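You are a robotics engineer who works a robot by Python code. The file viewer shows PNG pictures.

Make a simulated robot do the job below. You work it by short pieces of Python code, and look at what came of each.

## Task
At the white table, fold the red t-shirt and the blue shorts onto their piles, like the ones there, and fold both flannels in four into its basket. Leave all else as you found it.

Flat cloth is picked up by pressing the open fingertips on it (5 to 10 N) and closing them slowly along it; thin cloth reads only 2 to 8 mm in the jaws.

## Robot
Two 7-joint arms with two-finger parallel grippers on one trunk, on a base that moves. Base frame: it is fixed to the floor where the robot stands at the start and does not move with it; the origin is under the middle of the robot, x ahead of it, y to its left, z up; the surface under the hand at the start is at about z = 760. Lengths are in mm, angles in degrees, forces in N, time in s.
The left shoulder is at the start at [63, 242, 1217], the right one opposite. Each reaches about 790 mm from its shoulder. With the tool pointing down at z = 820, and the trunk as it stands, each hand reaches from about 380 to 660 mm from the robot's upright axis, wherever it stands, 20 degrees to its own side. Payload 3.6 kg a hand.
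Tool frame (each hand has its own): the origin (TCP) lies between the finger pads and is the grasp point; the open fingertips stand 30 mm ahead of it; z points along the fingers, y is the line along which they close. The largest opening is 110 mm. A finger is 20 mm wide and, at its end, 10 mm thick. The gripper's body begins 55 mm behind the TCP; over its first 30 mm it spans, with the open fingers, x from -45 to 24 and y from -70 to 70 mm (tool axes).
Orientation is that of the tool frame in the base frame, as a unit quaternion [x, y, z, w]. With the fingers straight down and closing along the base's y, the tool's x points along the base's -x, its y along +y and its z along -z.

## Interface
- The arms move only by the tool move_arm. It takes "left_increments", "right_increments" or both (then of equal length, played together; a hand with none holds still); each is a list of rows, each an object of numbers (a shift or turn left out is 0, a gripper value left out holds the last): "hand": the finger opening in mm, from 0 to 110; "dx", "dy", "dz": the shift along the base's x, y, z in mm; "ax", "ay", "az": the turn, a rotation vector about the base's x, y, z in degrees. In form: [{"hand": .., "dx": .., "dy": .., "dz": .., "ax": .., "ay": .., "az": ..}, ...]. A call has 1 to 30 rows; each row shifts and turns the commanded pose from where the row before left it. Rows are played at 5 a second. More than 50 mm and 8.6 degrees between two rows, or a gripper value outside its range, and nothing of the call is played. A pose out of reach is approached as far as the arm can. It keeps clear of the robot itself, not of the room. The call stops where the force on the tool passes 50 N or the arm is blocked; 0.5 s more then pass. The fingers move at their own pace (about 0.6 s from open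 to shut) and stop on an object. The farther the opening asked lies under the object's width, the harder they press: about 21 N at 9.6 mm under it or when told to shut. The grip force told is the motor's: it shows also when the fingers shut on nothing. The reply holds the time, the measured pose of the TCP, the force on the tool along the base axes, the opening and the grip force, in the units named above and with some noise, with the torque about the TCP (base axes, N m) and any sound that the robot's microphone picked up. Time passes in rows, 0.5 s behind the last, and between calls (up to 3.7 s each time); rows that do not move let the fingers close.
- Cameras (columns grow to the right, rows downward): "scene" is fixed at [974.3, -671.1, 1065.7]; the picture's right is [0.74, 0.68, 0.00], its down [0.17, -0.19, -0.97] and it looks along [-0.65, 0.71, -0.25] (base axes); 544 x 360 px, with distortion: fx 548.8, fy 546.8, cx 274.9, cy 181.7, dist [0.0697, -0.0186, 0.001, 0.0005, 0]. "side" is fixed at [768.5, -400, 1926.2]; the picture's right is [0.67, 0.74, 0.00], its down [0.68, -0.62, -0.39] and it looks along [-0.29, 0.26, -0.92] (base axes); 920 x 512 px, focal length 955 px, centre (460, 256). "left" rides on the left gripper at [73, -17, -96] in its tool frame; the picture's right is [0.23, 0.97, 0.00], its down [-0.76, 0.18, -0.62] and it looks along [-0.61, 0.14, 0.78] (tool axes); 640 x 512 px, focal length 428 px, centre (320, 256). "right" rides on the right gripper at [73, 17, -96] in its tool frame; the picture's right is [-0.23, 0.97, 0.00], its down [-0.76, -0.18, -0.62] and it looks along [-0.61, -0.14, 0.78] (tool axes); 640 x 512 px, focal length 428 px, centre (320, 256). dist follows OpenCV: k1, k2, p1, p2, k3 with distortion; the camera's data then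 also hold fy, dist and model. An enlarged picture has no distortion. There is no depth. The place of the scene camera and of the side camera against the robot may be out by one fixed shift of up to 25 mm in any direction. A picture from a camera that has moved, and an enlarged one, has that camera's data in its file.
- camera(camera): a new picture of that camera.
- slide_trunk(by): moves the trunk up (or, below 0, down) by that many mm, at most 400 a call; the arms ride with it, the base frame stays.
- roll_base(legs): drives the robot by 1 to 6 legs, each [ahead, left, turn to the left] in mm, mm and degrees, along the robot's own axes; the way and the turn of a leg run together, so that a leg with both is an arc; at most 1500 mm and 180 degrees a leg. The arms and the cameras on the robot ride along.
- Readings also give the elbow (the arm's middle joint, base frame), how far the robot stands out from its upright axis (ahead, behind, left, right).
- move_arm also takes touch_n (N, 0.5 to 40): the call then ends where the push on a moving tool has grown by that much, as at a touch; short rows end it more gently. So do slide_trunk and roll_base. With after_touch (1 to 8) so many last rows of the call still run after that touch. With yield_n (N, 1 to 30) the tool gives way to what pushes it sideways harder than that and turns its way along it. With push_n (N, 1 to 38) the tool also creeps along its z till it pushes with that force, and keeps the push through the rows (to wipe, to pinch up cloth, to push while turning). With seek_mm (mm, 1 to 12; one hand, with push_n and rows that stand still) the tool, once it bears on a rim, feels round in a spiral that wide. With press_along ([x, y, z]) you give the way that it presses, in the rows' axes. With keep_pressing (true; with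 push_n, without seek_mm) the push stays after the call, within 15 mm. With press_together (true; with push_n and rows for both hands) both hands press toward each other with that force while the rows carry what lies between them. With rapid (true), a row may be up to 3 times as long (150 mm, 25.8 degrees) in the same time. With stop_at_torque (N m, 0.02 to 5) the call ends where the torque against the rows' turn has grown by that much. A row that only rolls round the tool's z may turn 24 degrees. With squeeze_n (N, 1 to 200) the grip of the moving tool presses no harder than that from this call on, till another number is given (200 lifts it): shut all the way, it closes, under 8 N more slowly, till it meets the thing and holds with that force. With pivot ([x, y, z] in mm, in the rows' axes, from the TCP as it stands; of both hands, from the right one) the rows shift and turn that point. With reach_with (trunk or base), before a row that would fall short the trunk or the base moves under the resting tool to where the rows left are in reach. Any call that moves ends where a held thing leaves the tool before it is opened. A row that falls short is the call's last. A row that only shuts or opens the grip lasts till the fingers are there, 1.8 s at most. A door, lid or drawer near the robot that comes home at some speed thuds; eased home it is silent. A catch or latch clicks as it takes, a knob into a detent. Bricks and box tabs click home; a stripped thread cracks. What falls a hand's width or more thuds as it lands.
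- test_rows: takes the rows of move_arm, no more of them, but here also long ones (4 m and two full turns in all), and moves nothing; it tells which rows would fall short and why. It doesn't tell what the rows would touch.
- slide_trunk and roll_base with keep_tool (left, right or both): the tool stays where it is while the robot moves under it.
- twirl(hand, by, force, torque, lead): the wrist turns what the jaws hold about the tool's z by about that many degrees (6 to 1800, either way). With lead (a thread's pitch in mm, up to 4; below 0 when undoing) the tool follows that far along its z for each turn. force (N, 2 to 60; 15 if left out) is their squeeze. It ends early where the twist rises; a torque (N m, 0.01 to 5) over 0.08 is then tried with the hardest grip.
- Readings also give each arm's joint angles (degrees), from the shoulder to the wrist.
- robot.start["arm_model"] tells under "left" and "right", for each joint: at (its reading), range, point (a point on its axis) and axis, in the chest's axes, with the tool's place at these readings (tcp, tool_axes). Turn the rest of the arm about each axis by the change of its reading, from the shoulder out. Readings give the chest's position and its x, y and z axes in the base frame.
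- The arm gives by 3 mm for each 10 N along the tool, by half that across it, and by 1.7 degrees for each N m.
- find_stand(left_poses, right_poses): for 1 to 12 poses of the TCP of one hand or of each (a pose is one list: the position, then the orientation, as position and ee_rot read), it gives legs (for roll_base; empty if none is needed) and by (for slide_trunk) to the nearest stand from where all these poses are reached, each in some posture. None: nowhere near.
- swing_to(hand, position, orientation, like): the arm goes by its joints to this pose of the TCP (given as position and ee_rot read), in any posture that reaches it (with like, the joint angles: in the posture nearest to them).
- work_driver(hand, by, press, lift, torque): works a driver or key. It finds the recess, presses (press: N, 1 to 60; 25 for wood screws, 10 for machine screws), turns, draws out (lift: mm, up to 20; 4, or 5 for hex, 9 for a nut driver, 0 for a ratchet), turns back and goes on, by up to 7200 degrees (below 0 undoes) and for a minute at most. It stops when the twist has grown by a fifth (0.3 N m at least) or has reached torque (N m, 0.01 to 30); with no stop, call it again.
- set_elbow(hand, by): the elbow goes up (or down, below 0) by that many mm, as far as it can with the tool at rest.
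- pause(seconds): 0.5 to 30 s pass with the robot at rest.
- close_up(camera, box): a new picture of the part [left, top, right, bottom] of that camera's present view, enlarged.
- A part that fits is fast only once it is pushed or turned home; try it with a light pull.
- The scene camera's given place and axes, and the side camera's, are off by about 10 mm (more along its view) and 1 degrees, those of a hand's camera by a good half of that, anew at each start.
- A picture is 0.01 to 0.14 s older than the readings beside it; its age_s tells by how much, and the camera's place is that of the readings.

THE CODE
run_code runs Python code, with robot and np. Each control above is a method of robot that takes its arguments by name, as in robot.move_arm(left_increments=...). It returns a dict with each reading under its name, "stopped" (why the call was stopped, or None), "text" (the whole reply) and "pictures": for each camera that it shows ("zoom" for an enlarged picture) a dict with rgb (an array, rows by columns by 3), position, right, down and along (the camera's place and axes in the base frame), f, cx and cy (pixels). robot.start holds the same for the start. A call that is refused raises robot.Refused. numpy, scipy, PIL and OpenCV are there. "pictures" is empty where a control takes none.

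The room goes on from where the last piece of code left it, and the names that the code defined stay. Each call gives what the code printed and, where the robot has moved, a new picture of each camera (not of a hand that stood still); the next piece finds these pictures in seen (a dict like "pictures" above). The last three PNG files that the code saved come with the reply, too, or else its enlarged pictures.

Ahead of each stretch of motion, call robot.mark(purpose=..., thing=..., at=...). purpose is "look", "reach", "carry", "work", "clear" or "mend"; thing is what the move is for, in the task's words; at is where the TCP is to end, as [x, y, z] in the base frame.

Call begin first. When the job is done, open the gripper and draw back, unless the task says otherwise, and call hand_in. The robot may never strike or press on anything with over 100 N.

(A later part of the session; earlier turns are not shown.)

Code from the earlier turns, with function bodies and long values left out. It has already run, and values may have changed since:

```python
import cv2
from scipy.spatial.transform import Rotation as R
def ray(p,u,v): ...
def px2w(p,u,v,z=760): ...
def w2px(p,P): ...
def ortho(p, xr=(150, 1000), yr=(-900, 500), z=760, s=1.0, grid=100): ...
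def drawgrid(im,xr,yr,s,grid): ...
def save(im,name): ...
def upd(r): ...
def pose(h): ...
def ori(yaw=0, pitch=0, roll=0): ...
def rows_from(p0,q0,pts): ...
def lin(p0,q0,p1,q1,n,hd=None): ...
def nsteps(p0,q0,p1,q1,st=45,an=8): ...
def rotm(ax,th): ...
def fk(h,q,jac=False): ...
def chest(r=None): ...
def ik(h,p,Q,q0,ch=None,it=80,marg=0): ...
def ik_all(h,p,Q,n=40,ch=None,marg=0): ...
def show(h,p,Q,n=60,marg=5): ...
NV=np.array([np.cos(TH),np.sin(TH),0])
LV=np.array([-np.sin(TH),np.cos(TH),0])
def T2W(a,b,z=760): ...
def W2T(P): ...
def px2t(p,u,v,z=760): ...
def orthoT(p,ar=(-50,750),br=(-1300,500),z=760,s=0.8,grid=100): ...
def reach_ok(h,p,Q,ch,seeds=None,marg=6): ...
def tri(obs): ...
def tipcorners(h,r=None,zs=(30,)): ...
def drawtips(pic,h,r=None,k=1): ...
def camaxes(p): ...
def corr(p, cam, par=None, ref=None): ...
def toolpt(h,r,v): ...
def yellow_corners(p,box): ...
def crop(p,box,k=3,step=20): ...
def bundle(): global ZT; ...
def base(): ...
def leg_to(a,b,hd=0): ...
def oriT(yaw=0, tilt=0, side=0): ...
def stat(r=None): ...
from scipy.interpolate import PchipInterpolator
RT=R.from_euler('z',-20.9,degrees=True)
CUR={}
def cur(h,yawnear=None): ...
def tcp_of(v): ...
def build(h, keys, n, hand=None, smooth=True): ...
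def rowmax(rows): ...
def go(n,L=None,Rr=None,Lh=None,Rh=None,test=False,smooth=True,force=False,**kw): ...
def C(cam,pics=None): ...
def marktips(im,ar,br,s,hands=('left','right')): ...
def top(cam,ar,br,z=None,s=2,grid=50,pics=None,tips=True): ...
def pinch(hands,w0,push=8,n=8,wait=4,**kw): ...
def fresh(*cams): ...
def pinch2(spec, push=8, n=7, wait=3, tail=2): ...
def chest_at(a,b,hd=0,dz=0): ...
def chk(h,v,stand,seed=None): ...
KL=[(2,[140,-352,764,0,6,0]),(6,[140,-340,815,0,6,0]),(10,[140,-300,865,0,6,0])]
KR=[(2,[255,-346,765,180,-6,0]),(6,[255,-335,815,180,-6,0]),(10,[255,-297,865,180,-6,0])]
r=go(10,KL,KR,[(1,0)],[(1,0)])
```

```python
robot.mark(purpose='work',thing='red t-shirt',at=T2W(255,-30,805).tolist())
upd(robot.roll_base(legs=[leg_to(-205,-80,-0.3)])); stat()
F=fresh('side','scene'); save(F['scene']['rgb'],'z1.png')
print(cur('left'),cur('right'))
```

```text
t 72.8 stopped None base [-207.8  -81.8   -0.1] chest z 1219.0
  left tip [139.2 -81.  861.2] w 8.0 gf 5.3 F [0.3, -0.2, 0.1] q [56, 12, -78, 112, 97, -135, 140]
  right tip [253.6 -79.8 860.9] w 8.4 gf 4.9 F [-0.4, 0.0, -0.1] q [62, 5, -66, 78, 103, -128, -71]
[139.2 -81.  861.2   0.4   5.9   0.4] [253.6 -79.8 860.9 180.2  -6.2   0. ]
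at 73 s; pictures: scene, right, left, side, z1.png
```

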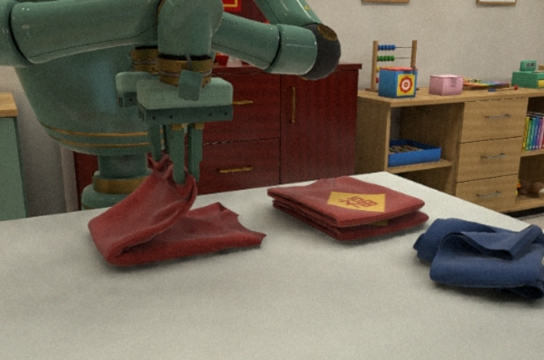

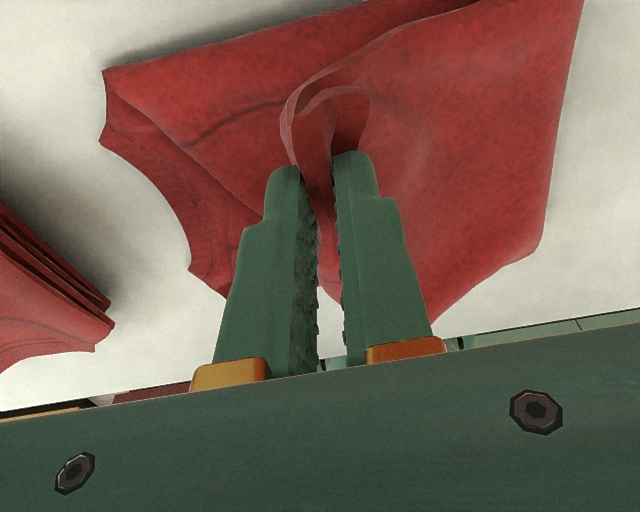

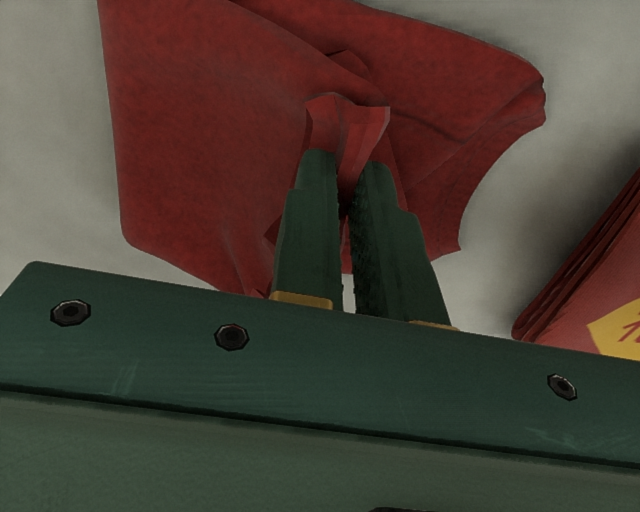

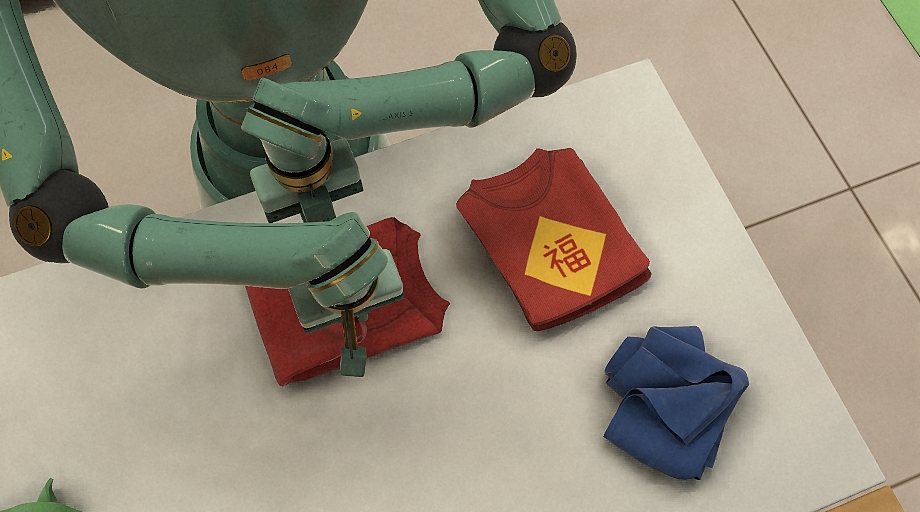

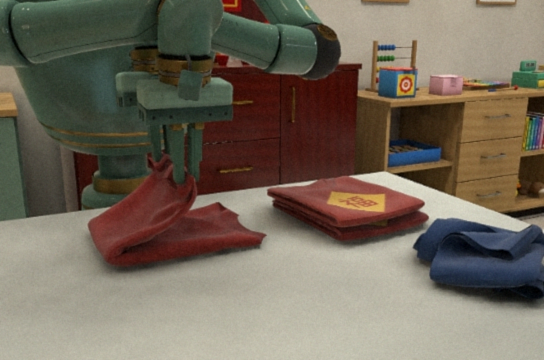

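```python
KL=[(4,[139,-45,828,0,6,-5]),(9,[139,-29,781,0,6,-12])]
KR=[(4,[254,-45,828,180,-6,-5]),(9,[254,-29,781,180,-6,-12])]
r=go(9,KL,KR)
F=fresh(); save(np.hstack([top(c,(60,330),(-230,90),s=1.6,pics=F,z=766) for c in ('side','left','right')]),'z1.png')
z=robot.close_up(camera='scene',box=[90,170,290,285])['pictures']['zoom']; save(cv2.resize(z['rgb'],None,fx=2,fy=2,interpolation=cv2.INTER_CUBIC),'z2.png')
```

```text
t 75.5 stopped None base [-207.8  -81.8   -0.1] chest z 1219.1
  left tip [139.6 -29.1 781.2] w 8.0 gf 5.3 F [0.1, -0.4, 0.3] q [36, 28, -67, 115, 69, -104, 103]
  right tip [254.1 -29.6 781.7] w 8.4 gf 5.4 F [0.0, 0.3, 0.7] q [62, -16, -72, 42, 85, -117, -86]
  > left joints allow a turn about the tool's z of: [290.0, -90.0] | right joints allow a turn about the tool's z of: [260.0, -80.0]
at 76 s; pictures: scene, right, left, side, z1.png, z2.png
```

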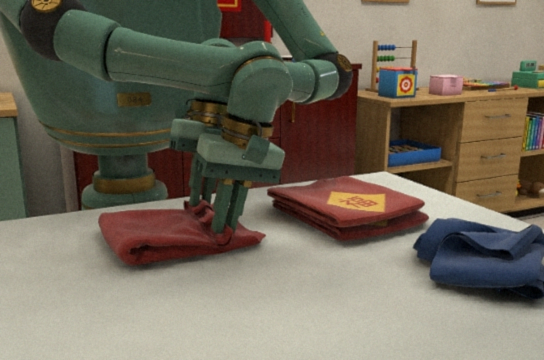

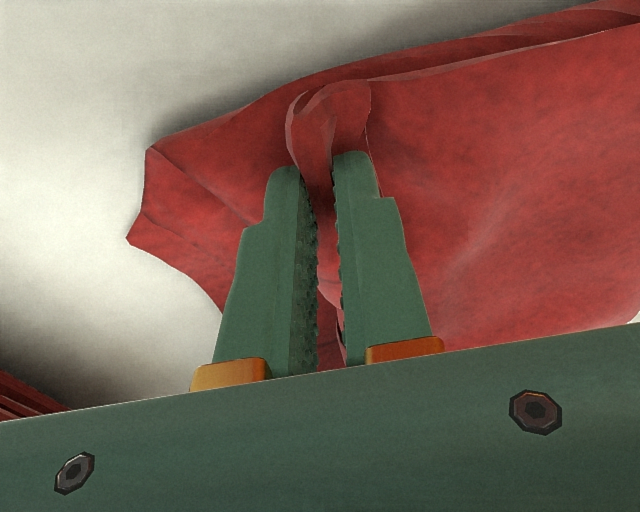

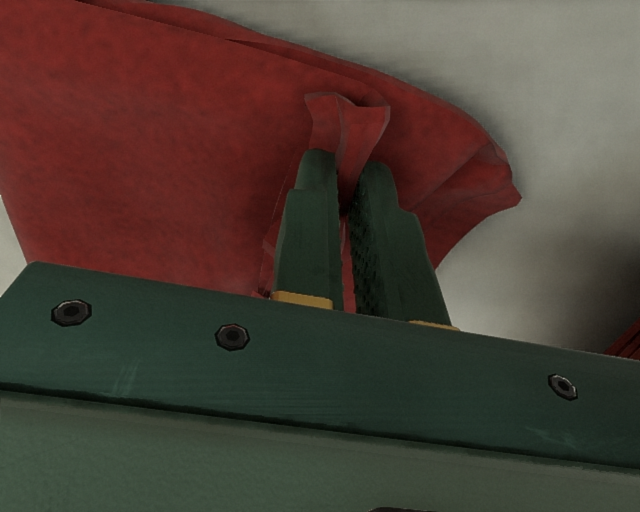

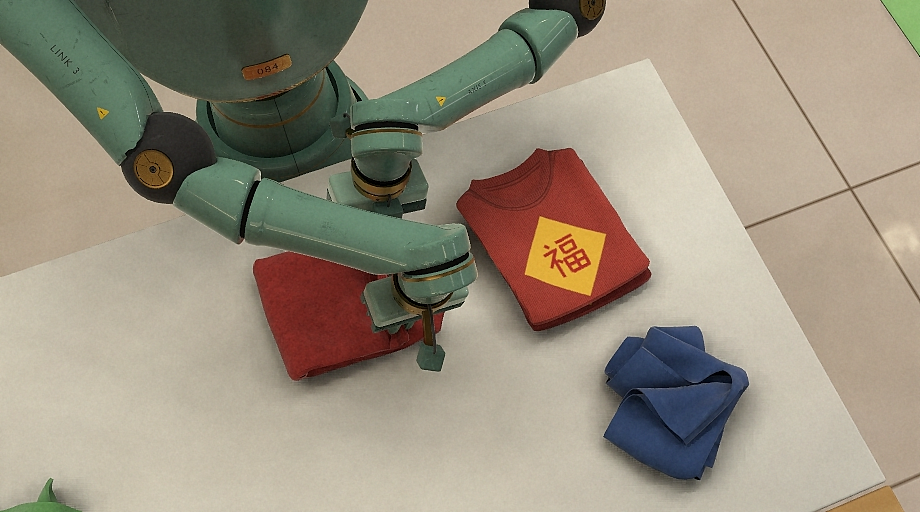

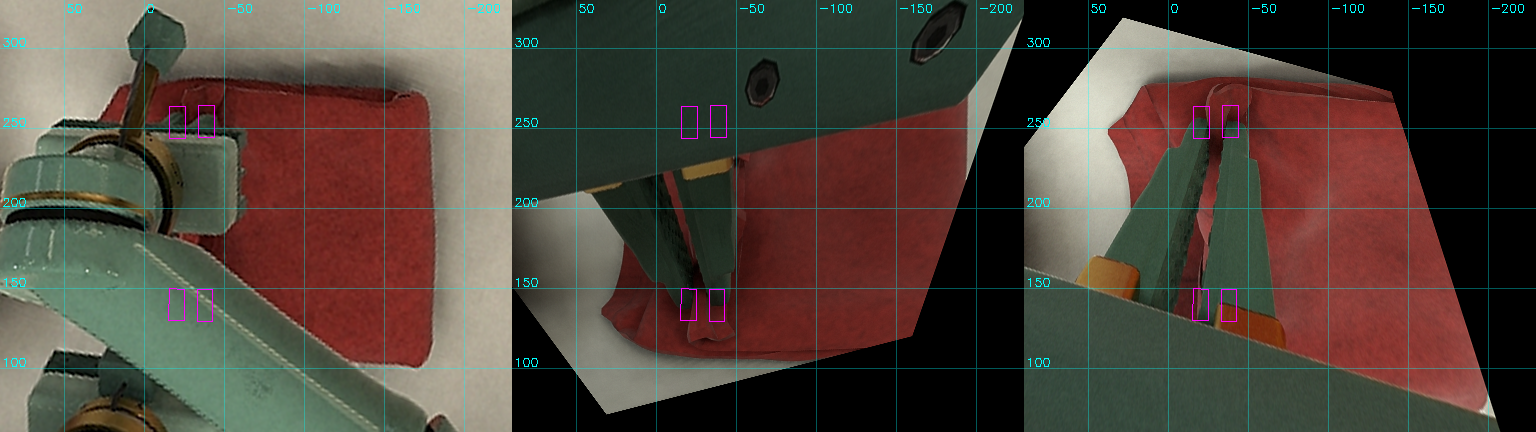

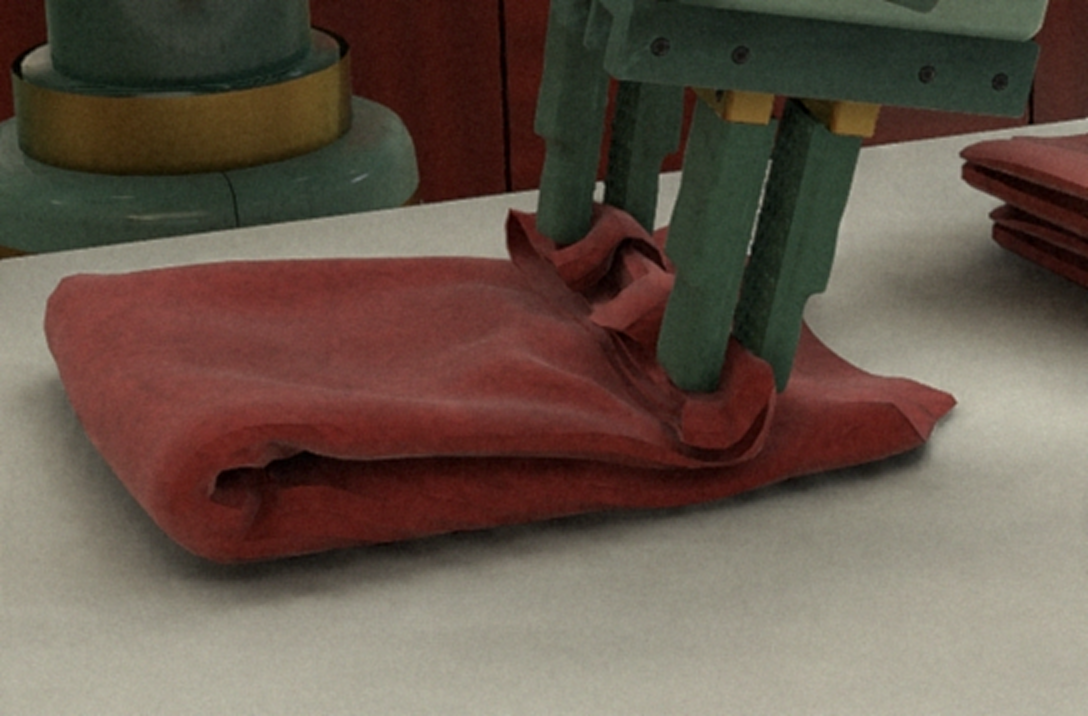

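```python
robot.mark(purpose='clear',thing='red t-shirt',at=T2W(254,-20,814).tolist())
r=go(6,[(6,[139,-20,784,0,6,0])],[(6,[254,-20,784,180,-6,0])],[(1,16),(6,92)],[(1,16),(6,92)])
z=robot.close_up(camera='scene',box=[90,170,290,285])['pictures']['zoom']; save(cv2.resize(z['rgb'],None,fx=2,fy=2,interpolation=cv2.INTER_CUBIC),'z2.png')
```

```text
t 77.5 stopped None base [-207.8  -81.8   -0.1] chest z 1219.0
  left tip [138.2 -20.2 784. ] w 91.6 gf 0.1 F [0.2, -0.2, 0.3] q [41, 22, -72, 113, 76, -122, 118]
  right tip [254.1 -20.8 783.2] w 91.6 gf 0.0 F [-0.4, 0.1, -0.1] q [59, -8, -69, 56, 85, -110, -87]
  > left joints allow a turn about the tool's z of: [300.0, -80.0] | right joints allow a turn about the tool's z of: [260.0, -80.0]
at 78 s; pictures: scene, right, left, side, z2.png
```

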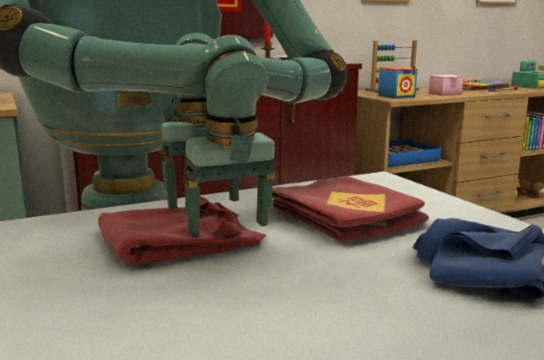

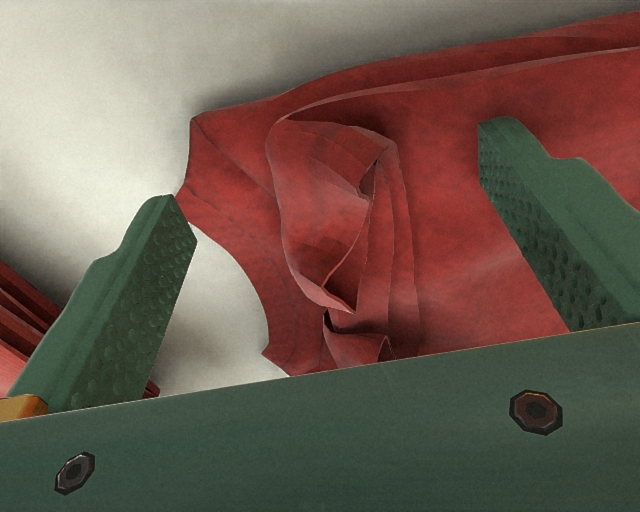

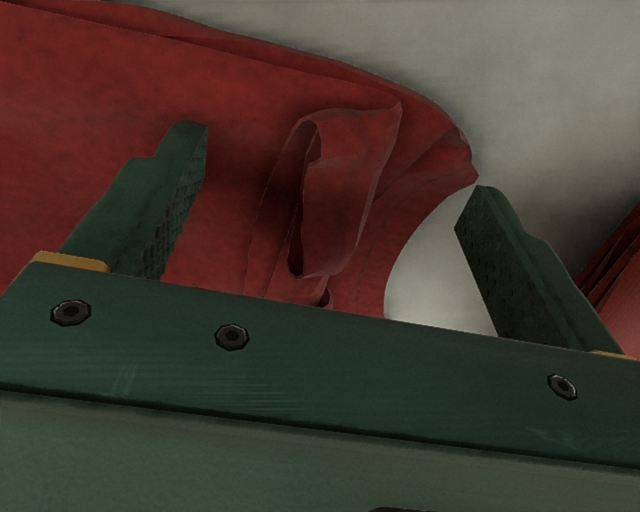

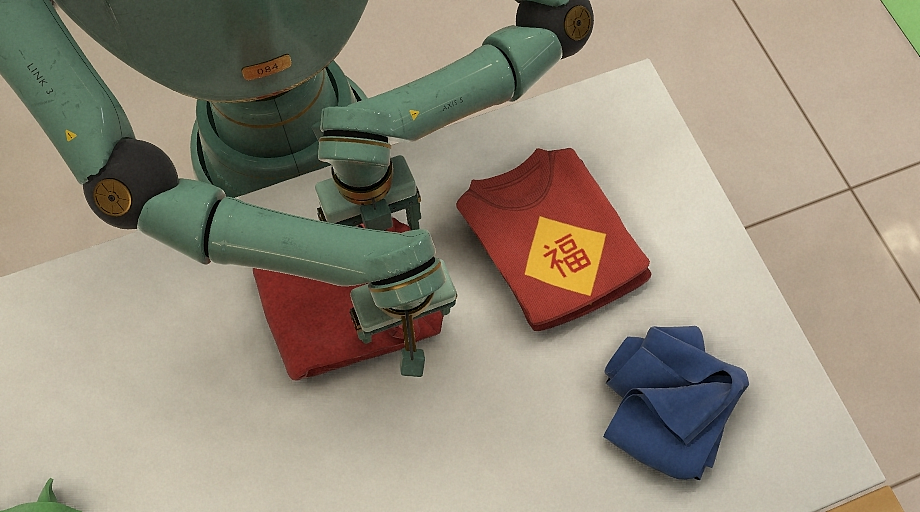

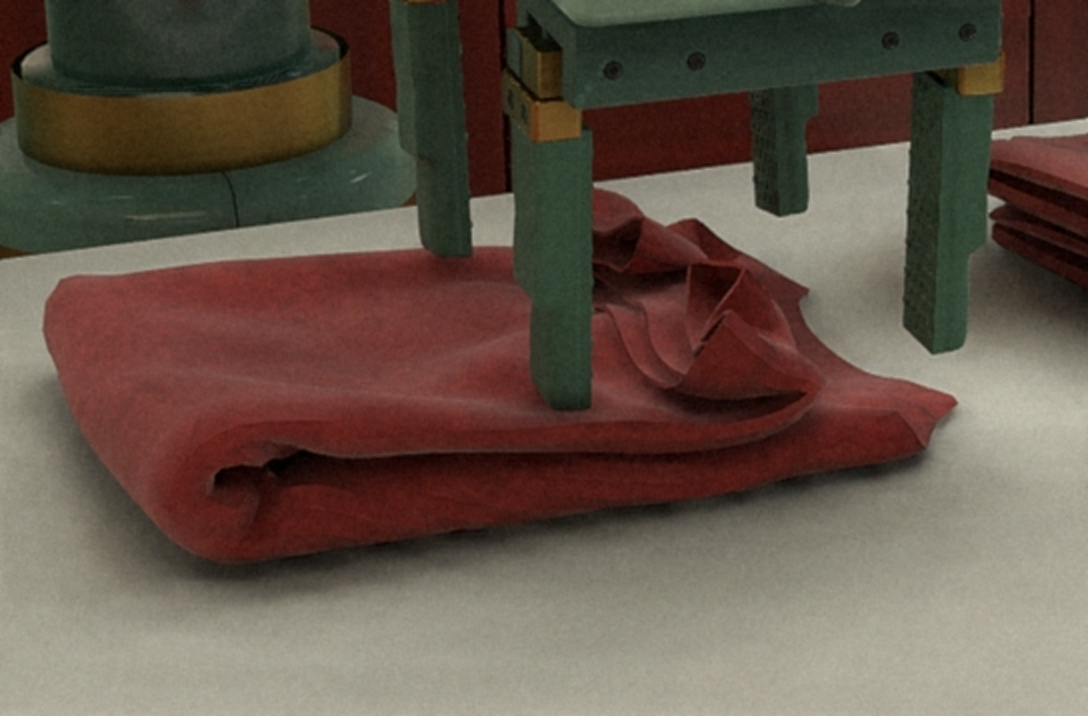

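```python
robot.mark(purpose='work',thing='red t-shirt',at=T2W(252,38,803).tolist())
def K(a,yaw,ti): return [(3,[a,-22,776,yaw,ti,3]),(8,[a,10,775,yaw,ti,7]),(13,[a,42,774,yaw,ti,9])]
r=go(13,K(142,0,6),K(250,180,-6),[(1,88),(3,76),(13,50)],[(1,88),(3,76),(13,50)])
z=robot.close_up(camera='scene',box=[90,170,290,285])['pictures']['zoom']; save(cv2.resize(z['rgb'],None,fx=2,fy=2,interpolation=cv2.INTER_CUBIC),'z2.png')
```

```text
t 80.6 stopped None base [-207.8  -81.8   -0.1] chest z 1219.1
  left tip [141.9  41.3 773.8] w 50.0 gf 0.0 F [-0.1, 0.2, 0.4] q [42, 28, -74, 113, 79, -128, 121]
  right tip [249.3  42.4 774.7] w 49.6 gf 0.1 F [-0.6, -0.7, 2.4] q [58, -15, -67, 46, 80, -97, -96]
  > left joints allow a turn about the tool's z of: [300.0, -90.0] | right joints allow a turn about the tool's z of: [270.0, -70.0]
at 81 s; pictures: scene, right, left, side, z2.png
```

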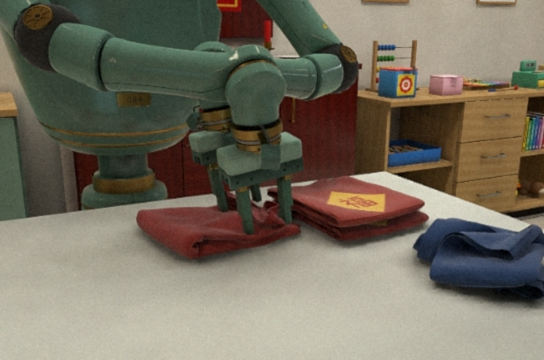

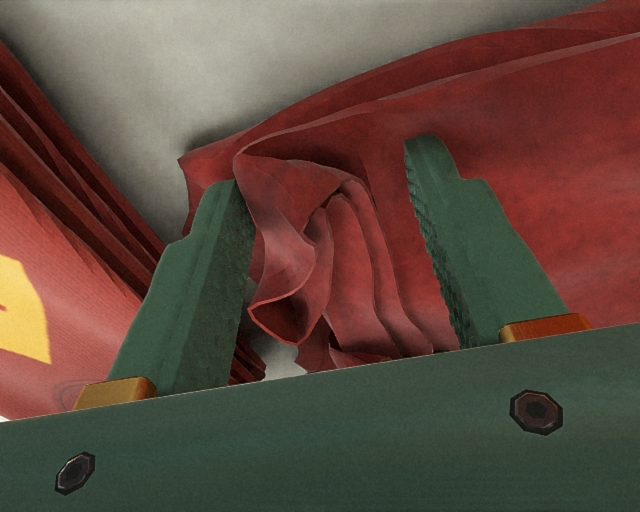

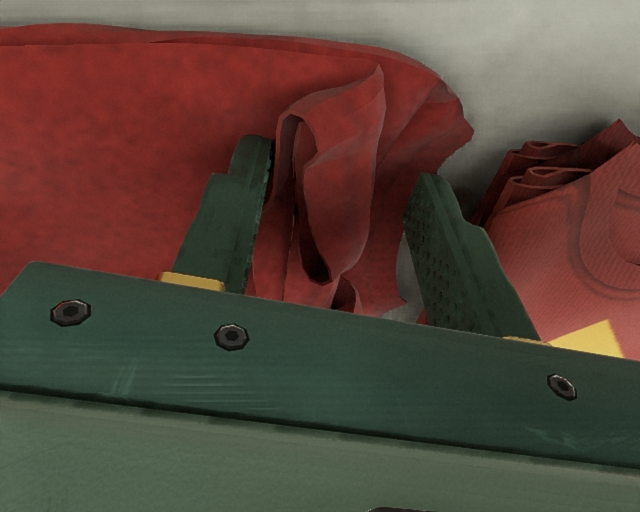

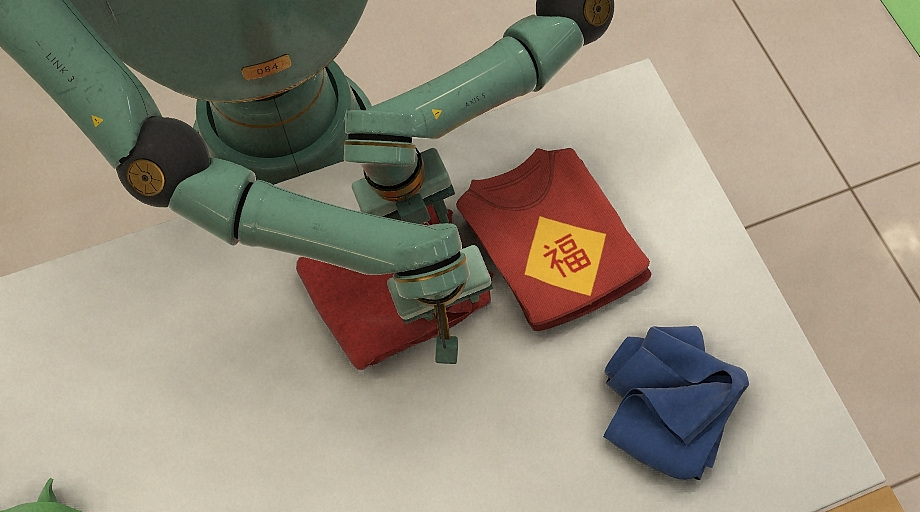

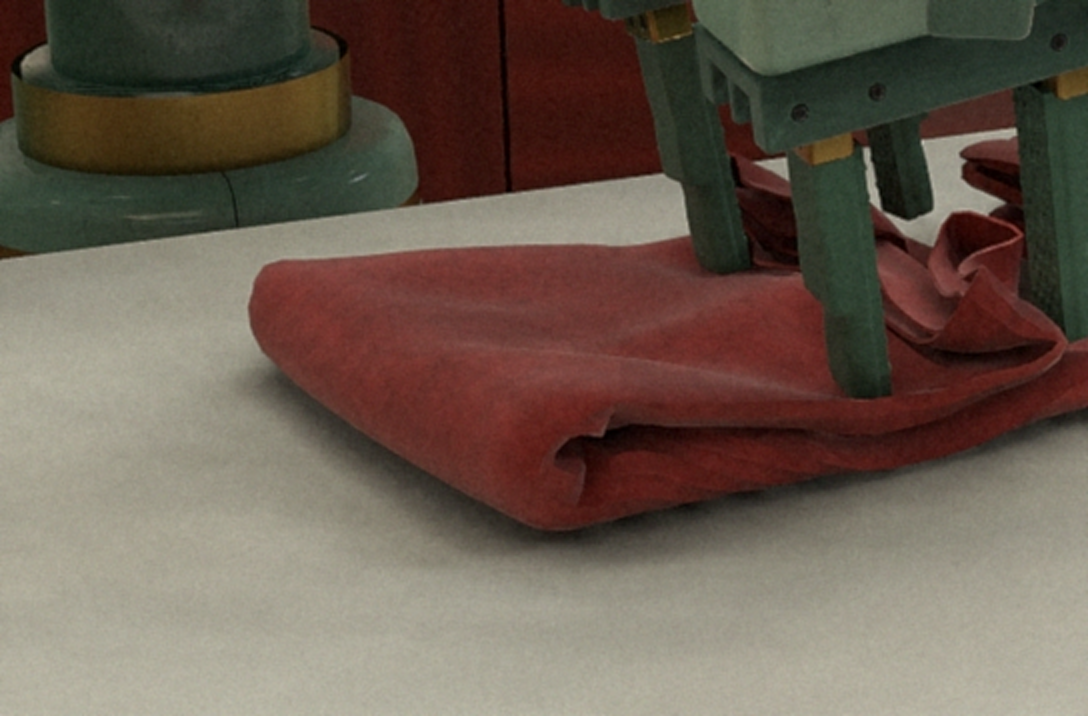

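```python
save(np.hstack([top(c,(80,320),(-130,150),s=2.4,z=772) for c in ('left','right')]),'z1.png')
save(top('side',(60,360),(-160,340),s=2.4,z=775),'z2.png')
```

```text
at 81 s; pictures: z1.png, z2.png
```

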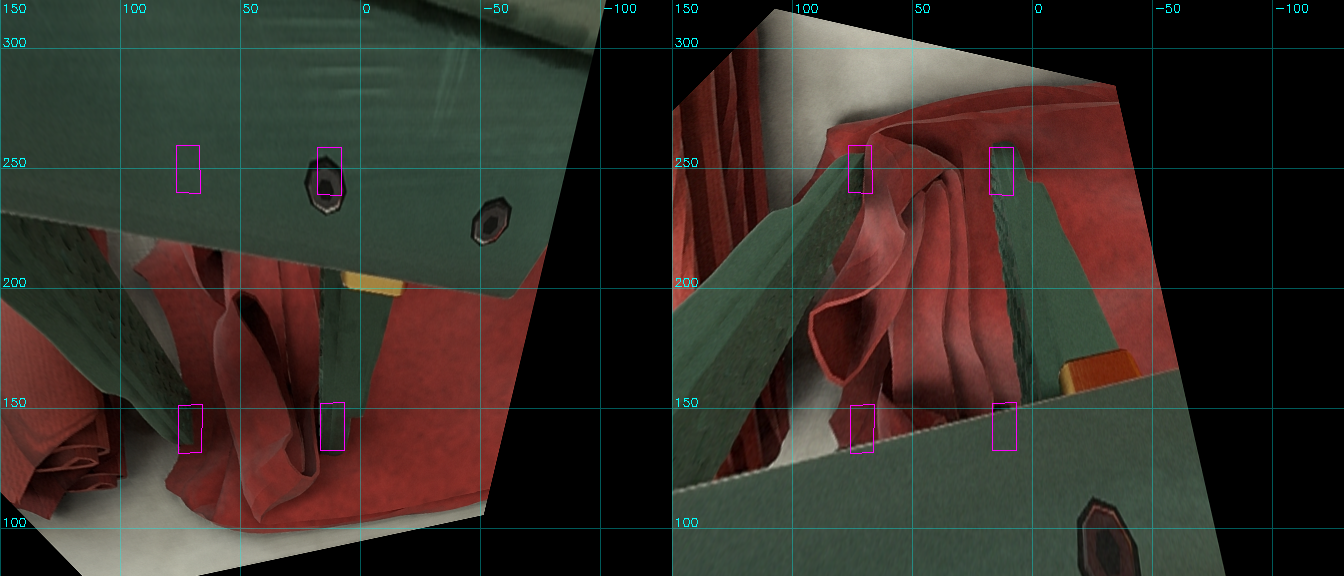

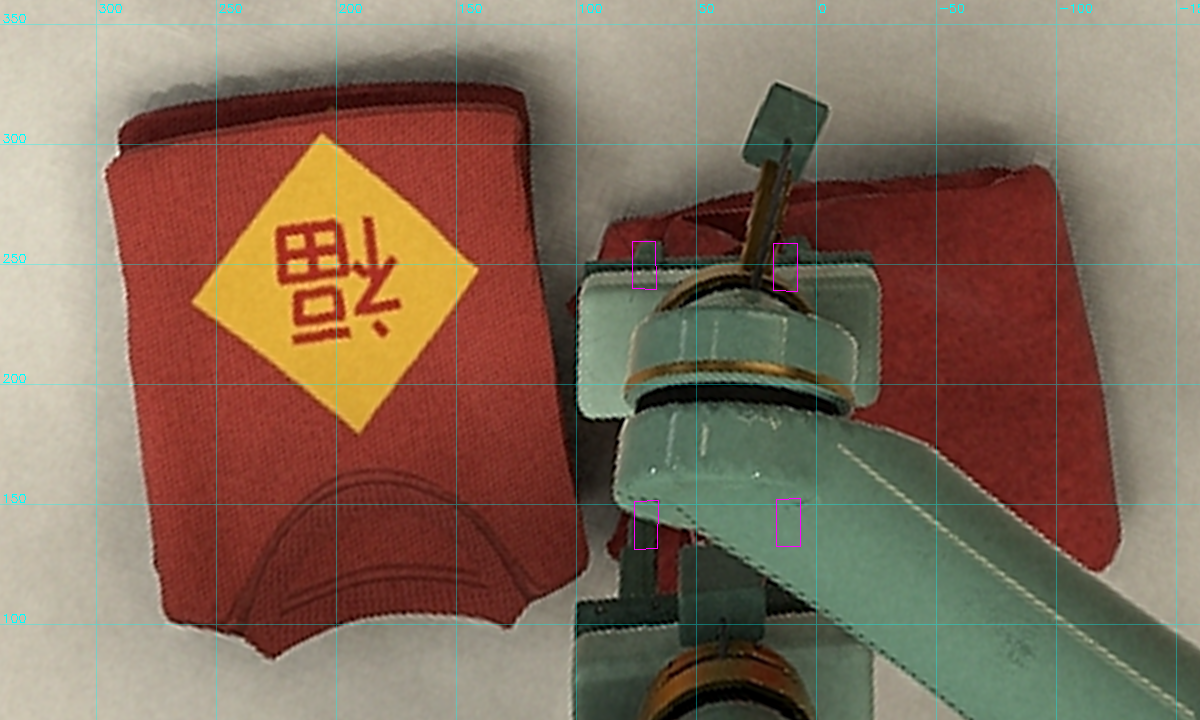

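```python
robot.mark(purpose='mend',thing='red t-shirt',at=T2W(248,12,803).tolist())
KL=[(3,[141,36,805,2,6,6]),(7,[140,6,800,4,6,4]),(10,[140,2,774,4,6,4])]
KR=[(3,[248,40,805,182,-6,6]),(7,[247,16,800,184,-6,4]),(10,[247,13,774,184,-6,4])]
r=go(10,KL,KR,[(3,50),(6,6)],[(3,50),(6,6)])
def spread(spec,push=3,n=12,wait=3):
    args={}
    for h,(w0,w1,sh) in spec.items():
        d=(NV*sh[0]+LV*sh[1])/n
        args[h+'_increments']=[{'dz':0} for _ in range(wait)]+[{'hand':float(w),'dx':float(d[0]),'dy':float(d[1]),'dz':float(sh[2]/n if len(sh)>2 else 0)} for w in np.linspace(w0,w1,n+1)[1:]]
    r=upd(robot.move_arm(**args,push_n=push)); stat(); return r
if r: r=spread({'left':(6,84,(0,6,2)),'right':(6,84,(0,0,2))})
z=robot.close_up(camera='scene',box=[100,170,320,295])['pictures']['zoom']; save(cv2.resize(z['rgb'],None,fx=2,fy=2,interpolation=cv2.INTER_CUBIC),'z2.png')
```

```text
t 83.7 stopped None base [-207.8  -81.8   -0.1] chest z 1219.4
  left tip [140.2   2.8 773.3] w 6.0 gf 0.0 F [-0.1, 0.2, 0.5] q [41, 23, -73, 111, 76, -125, 123]
  right tip [247.6  13.4 773.4] w 6.0 gf 0.1 F [-0.3, 0.6, 0.8] q [57, -12, -68, 51, 81, -103, -95]
  > left joints allow a turn about the tool's z of: [300.0, -80.0] | right joints allow a turn about the tool's z of: [270.0, -70.0]
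t 92.0 stopped None base [-207.8  -81.8   -0.1] chest z 1219.6
  left tip [140.9   9.4 768.4] w 84.4 gf 0.1 F [-0.4, -0.3, 3.1] q [40, 25, -72, 111, 75, -123, 121]
  right tip [247.4  13.1 772.5] w 84.0 gf 0.0 F [0.4, 0.7, 3.4] q [57, -12, -68, 50, 81, -103, -96]
  > left joints allow a turn about the tool's z of: [300.0, -80.0] | right joints allow a turn about the tool's z of: [270.0, -70.0]
at 92 s; pictures: scene, right, left, side, z2.png
```

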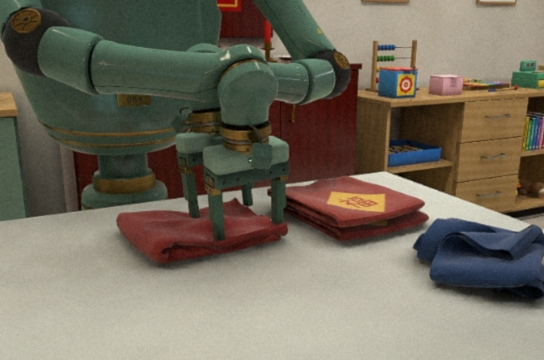

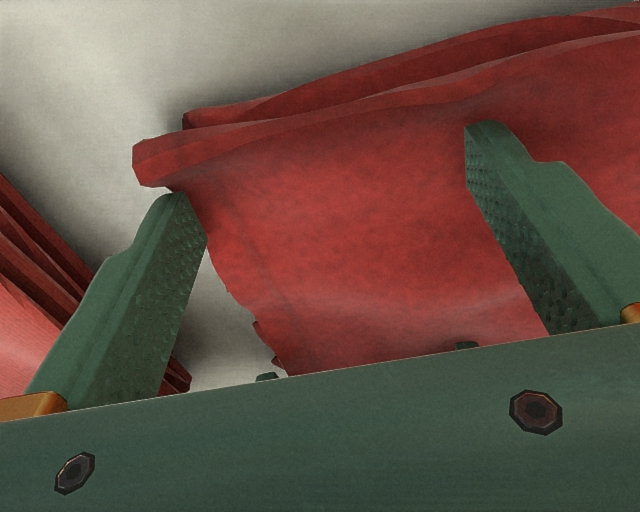

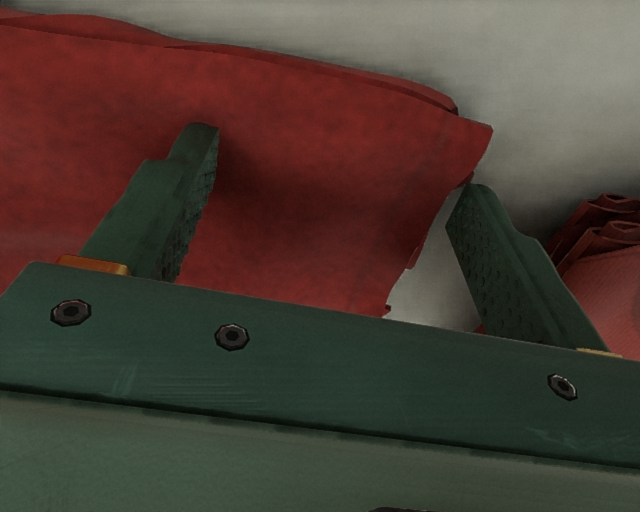

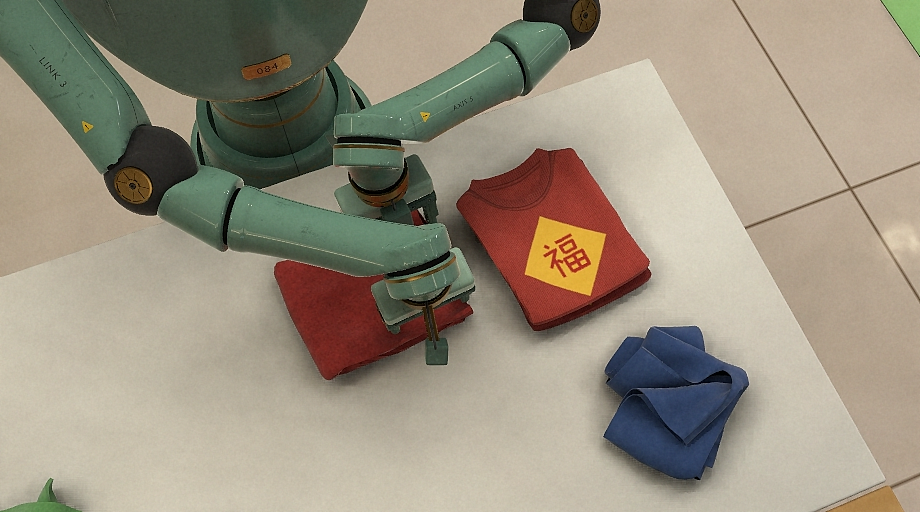

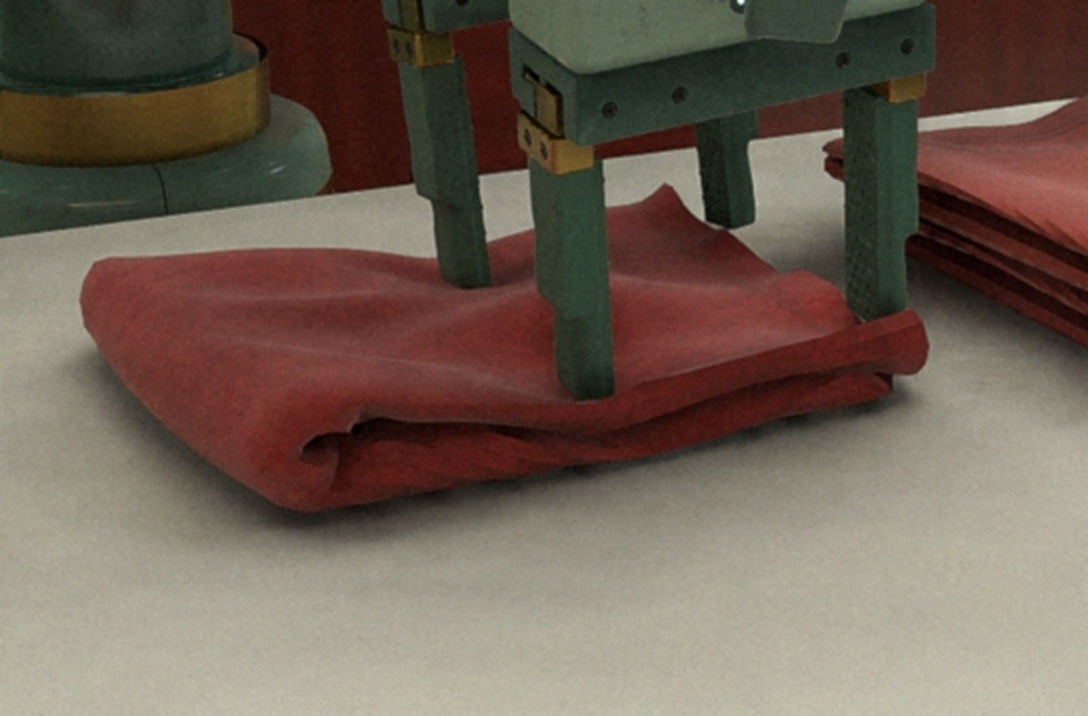

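```python
save(np.hstack([top(c,(80,320),(-130,150),s=2.4,z=768) for c in ('left','right')]),'z1.png')
save(top('side',(60,360),(-180,320),s=2.4,z=772),'z2.png')
```

```text
at 92 s; pictures: z1.png, z2.png
```

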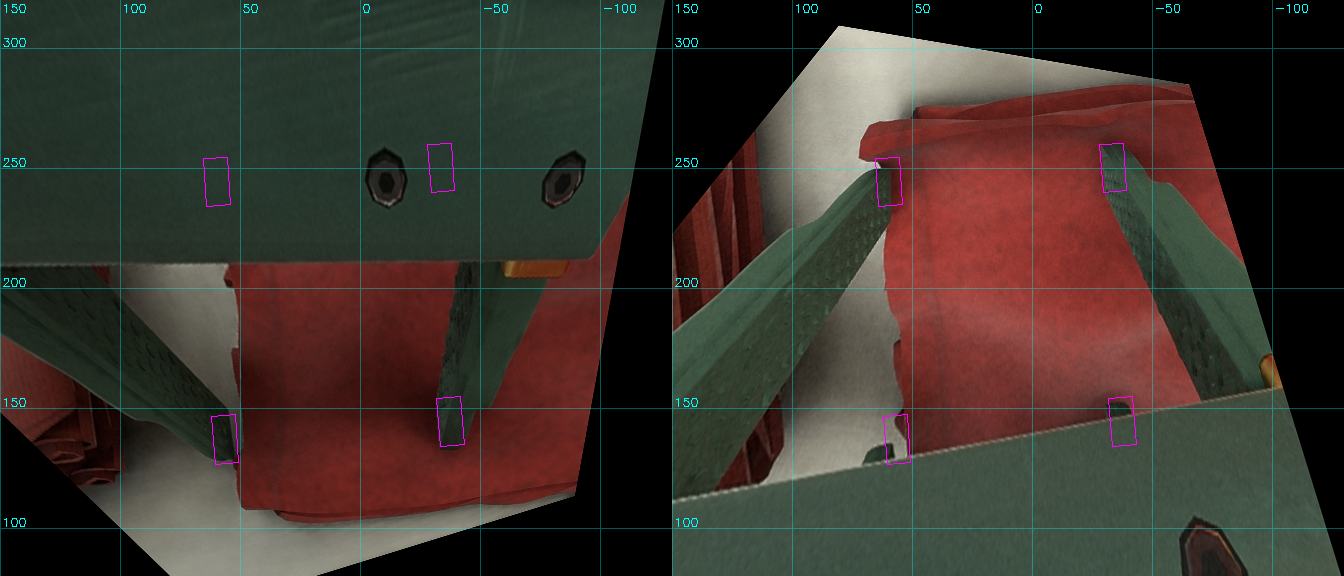

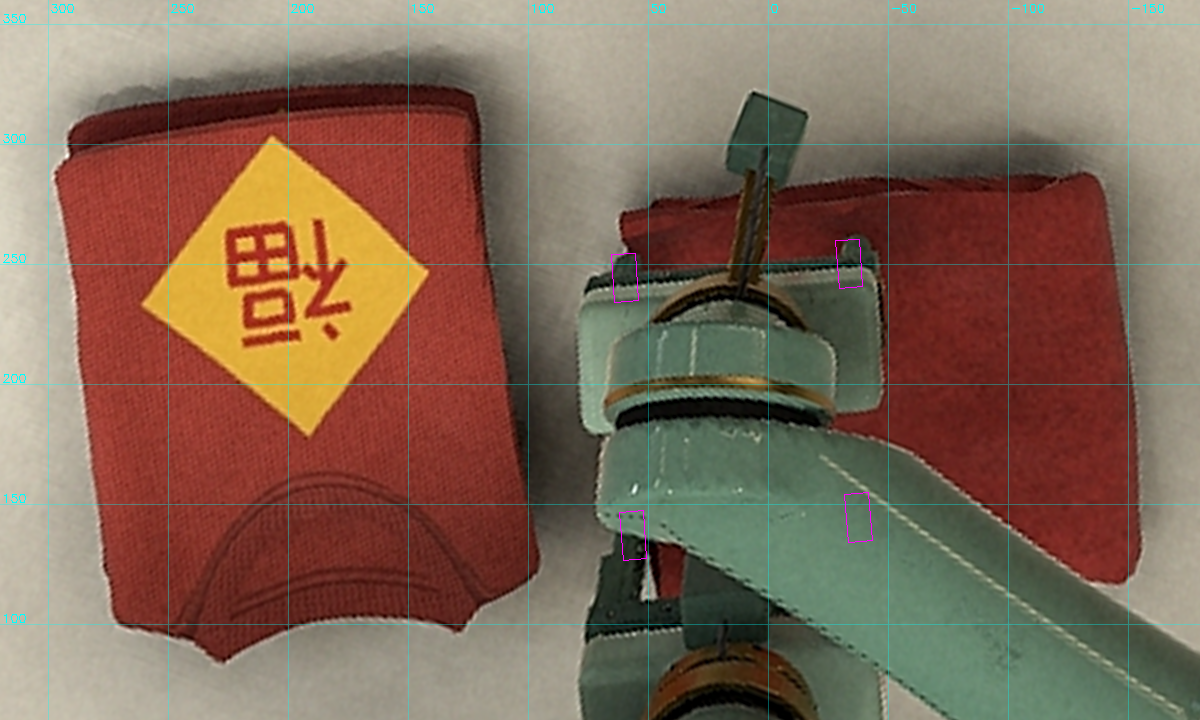

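```python
robot.mark(purpose='reach',thing='red t-shirt',at=T2W(246,16,798).tolist())
KL=[(2,[140,8,784,5,6,2]),(5,[137,4,783,5,6,-2]),(7,[137,4,769,5,6,-2])]
KR=[(2,[247,14,786,185,-6,2]),(5,[246,16,785,185,-6,-2]),(7,[246,16,771,185,-6,-2])]
r=go(7,KL,KR,[(2,84),(4,62)],[(2,84),(4,62)])
if r:
    r=pinch2({'left':(62,(0,0)),'right':(62,(0,0))},push=10,n=11,wait=4)
    z=robot.close_up(camera='scene',box=[100,170,320,295])['pictures']['zoom']; save(cv2.resize(z['rgb'],None,fx=2,fy=2,interpolation=cv2.INTER_CUBIC),'z2.png')
```

```text
t 94.0 stopped None base [-207.8  -81.8   -0.1] chest z 1219.6
  left tip [136.7   4.5 768.7] w 62.0 gf 0.1 F [0.4, 0.0, 0.6] q [38, 27, -70, 114, 71, -116, 116]
  right tip [246.   16.5 771. ] w 61.6 gf 0.0 F [-0.2, 0.1, 1.3] q [60, -18, -69, 41, 80, -105, -96]
  > left joints allow a turn about the tool's z of: [300.0, -90.0] | right joints allow a turn about the tool's z of: [270.0, -70.0]
t 99.4 stopped None base [-207.8  -81.8   -0.1] chest z 1219.3
  left tip [138.5   3.2 765.5] w 13.2 gf 19.4 F [1.7, -0.5, 10.5] q [38, 27, -70, 113, 70, -114, 115]
  right tip [245.   16.3 767.8] w 13.6 gf 20.5 F [-2.3, -0.7, 10.7] q [60, -19, -69, 39, 80, -104, -98]
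  > left joints allow a turn about the tool's z of: [300.0, -90.0] | right joints allow a turn about the tool's z of: [270.0, -70.0]
at 100 s; pictures: scene, right, left, side, z2.png
```

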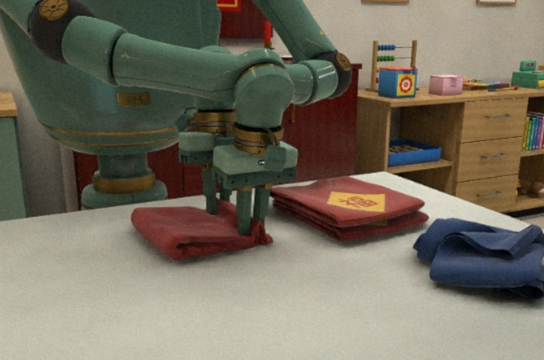

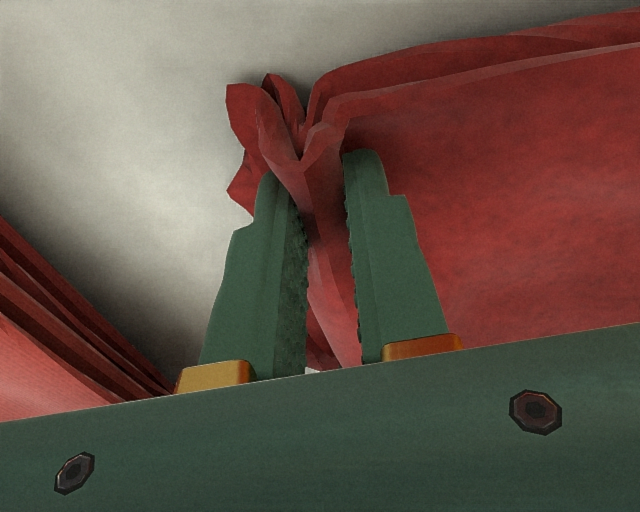

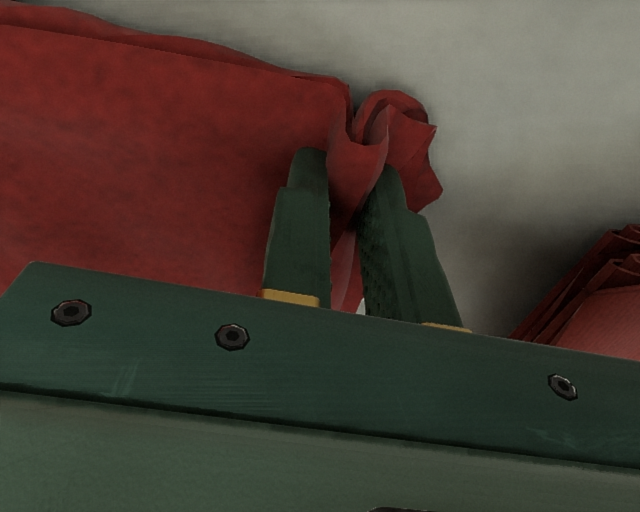

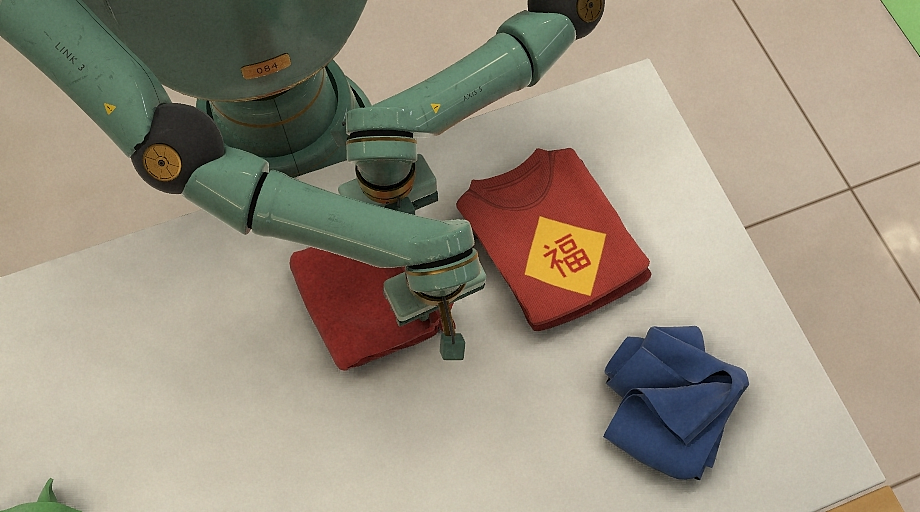

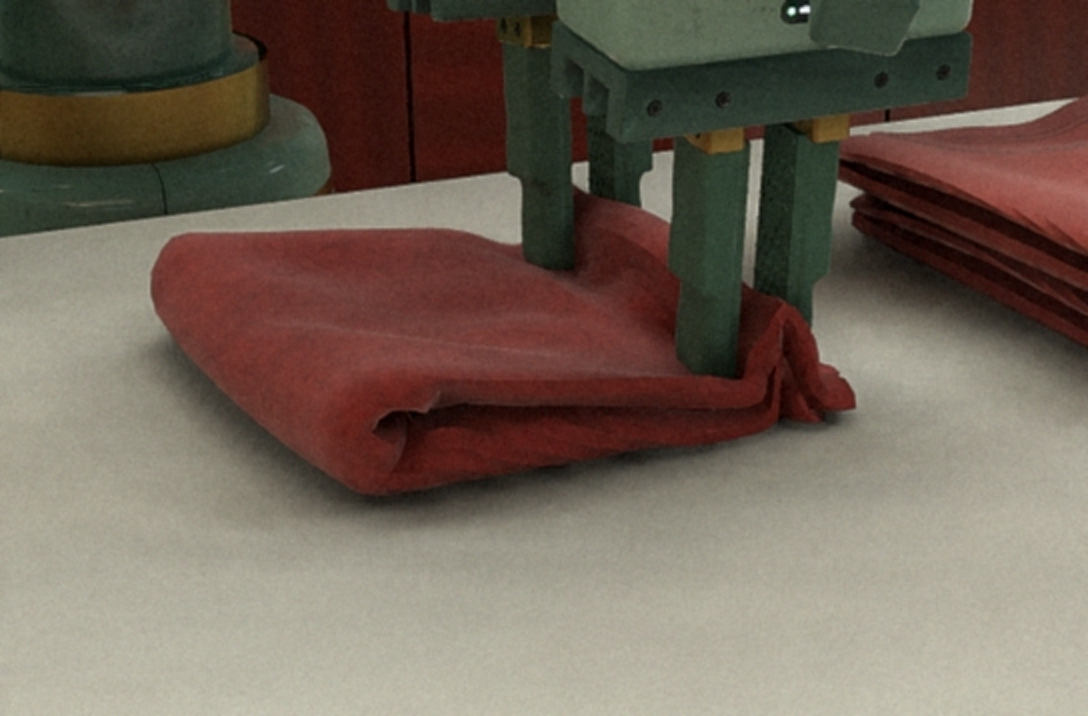

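```python
PAIR={}
def pair_init(heading=None):
    pl,Ql=pose('left'); pr,Qr=pose('right')
    tl=pl+Ql.apply([0,0,30]); tr=pr+Qr.apply([0,0,30]); m=(tl+tr)/2
    d=W2T(tl)-W2T(tr); hd=np.degrees(np.arctan2(d[1],d[0]))-90 if heading is None else heading
    Fq=RT*R.from_euler('z',hd,degrees=True)
    PAIR.update(left=(Fq.inv().apply(pl-m),Fq.inv()*Ql),right=(Fq.inv().apply(pr-m),Fq.inv()*Qr),v=np.r_[W2T(m),hd,0])
    return PAIR['v']
def pair_now():
    # frame of the pair as it stands (after a base move)
    pl,Ql=pose('left'); pr,Qr=pose('right')
    m=(pl+Ql.apply([0,0,30])+pr+Qr.apply([0,0,30]))/2
    e=(RT.inv()*Ql*PAIR['left'][1].inv()).as_euler('ZYX',degrees=True)
    hd=e[0]+360*np.round((PAIR['v'][3]-e[0])/360)
    return np.r_[W2T(m),hd,-e[1]]
def gopair(n,keys,hand=None,test=False,force=False,**kw):
    v0=pair_now(); ts=[0]+[k[0] for k in keys]; vs=np.array([v0]+[k[1] for k in keys],float); T=np.arange(1,n+1)
    V=PchipInterpolator(ts,vs,axis=0)(np.minimum(T,ts[-1])); args={}
    H=[None]*n if not hand else np.interp(T,[k[0] for k in hand],[k[1] for k in hand])
    for h in ('left','right'):
        pts=[]
        for v,hd in zip(V,H):
            Fq=RT*R.from_euler('ZY',[v[3],-v[4]],degrees=True)
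            pts.append((T2W(*v[:3])+Fq.apply(PAIR[h][0]),Fq*PAIR[h][1],hd))
        args[h+'_increments']=rows_from(*pose(h),pts)
    t=robot.test_rows(**args)['text']
    if test or ('fall short' in t and not force):
        print('NOT MOVED' if not test else 'test',{k:rowmax(v) for k,v in args.items()},t); return None
    r=upd(robot.move_arm(**args,**kw)); PAIR['v']=V[-1]
    for h in ('left','right'): CUR[h]=cur(h,CUR[h][3]+V[-1][3]-v0[3])
    stat(); return r
v=pair_init(); print(v)
robot.mark(purpose='carry',thing='red t-shirt',at=T2W(290,-120,985).tolist())
r=gopair(24,[(6,[194,-10,835,v[3],0]),(12,[215,-45,925,v[3]-8,0]),(24,[298,-68,958,7.5,12])])
```

```text
[ 191.8    9.8  766.6 -263.     0. ]
NOT MOVED {'left_increments': (np.float64(35.6), np.float64(38.8)), 'right_increments': (np.float64(46.0), np.float64(38.8))} left hand would fall short: row 19, 20, 21, 22, 23, 24 (row 19: joint 5, 7 at its end (1 is at the shoulder); short by 4.0 mm and 4.0 degrees; the last pose is in reach with the trunk moved by -100.0 mm; with reach_with the robot looks for a place from which the rows are in reach)
right hand would fall short: row 17, 21, 22, 23, 24 (row 17: the arm would meet the other arm; short by 7.0 mm and 11.0 degrees; another posture of the arm reaches the last pose; with reach_with the robot looks for a place from which the rows are in reach)
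at 100 s; pictures: scene, side
```

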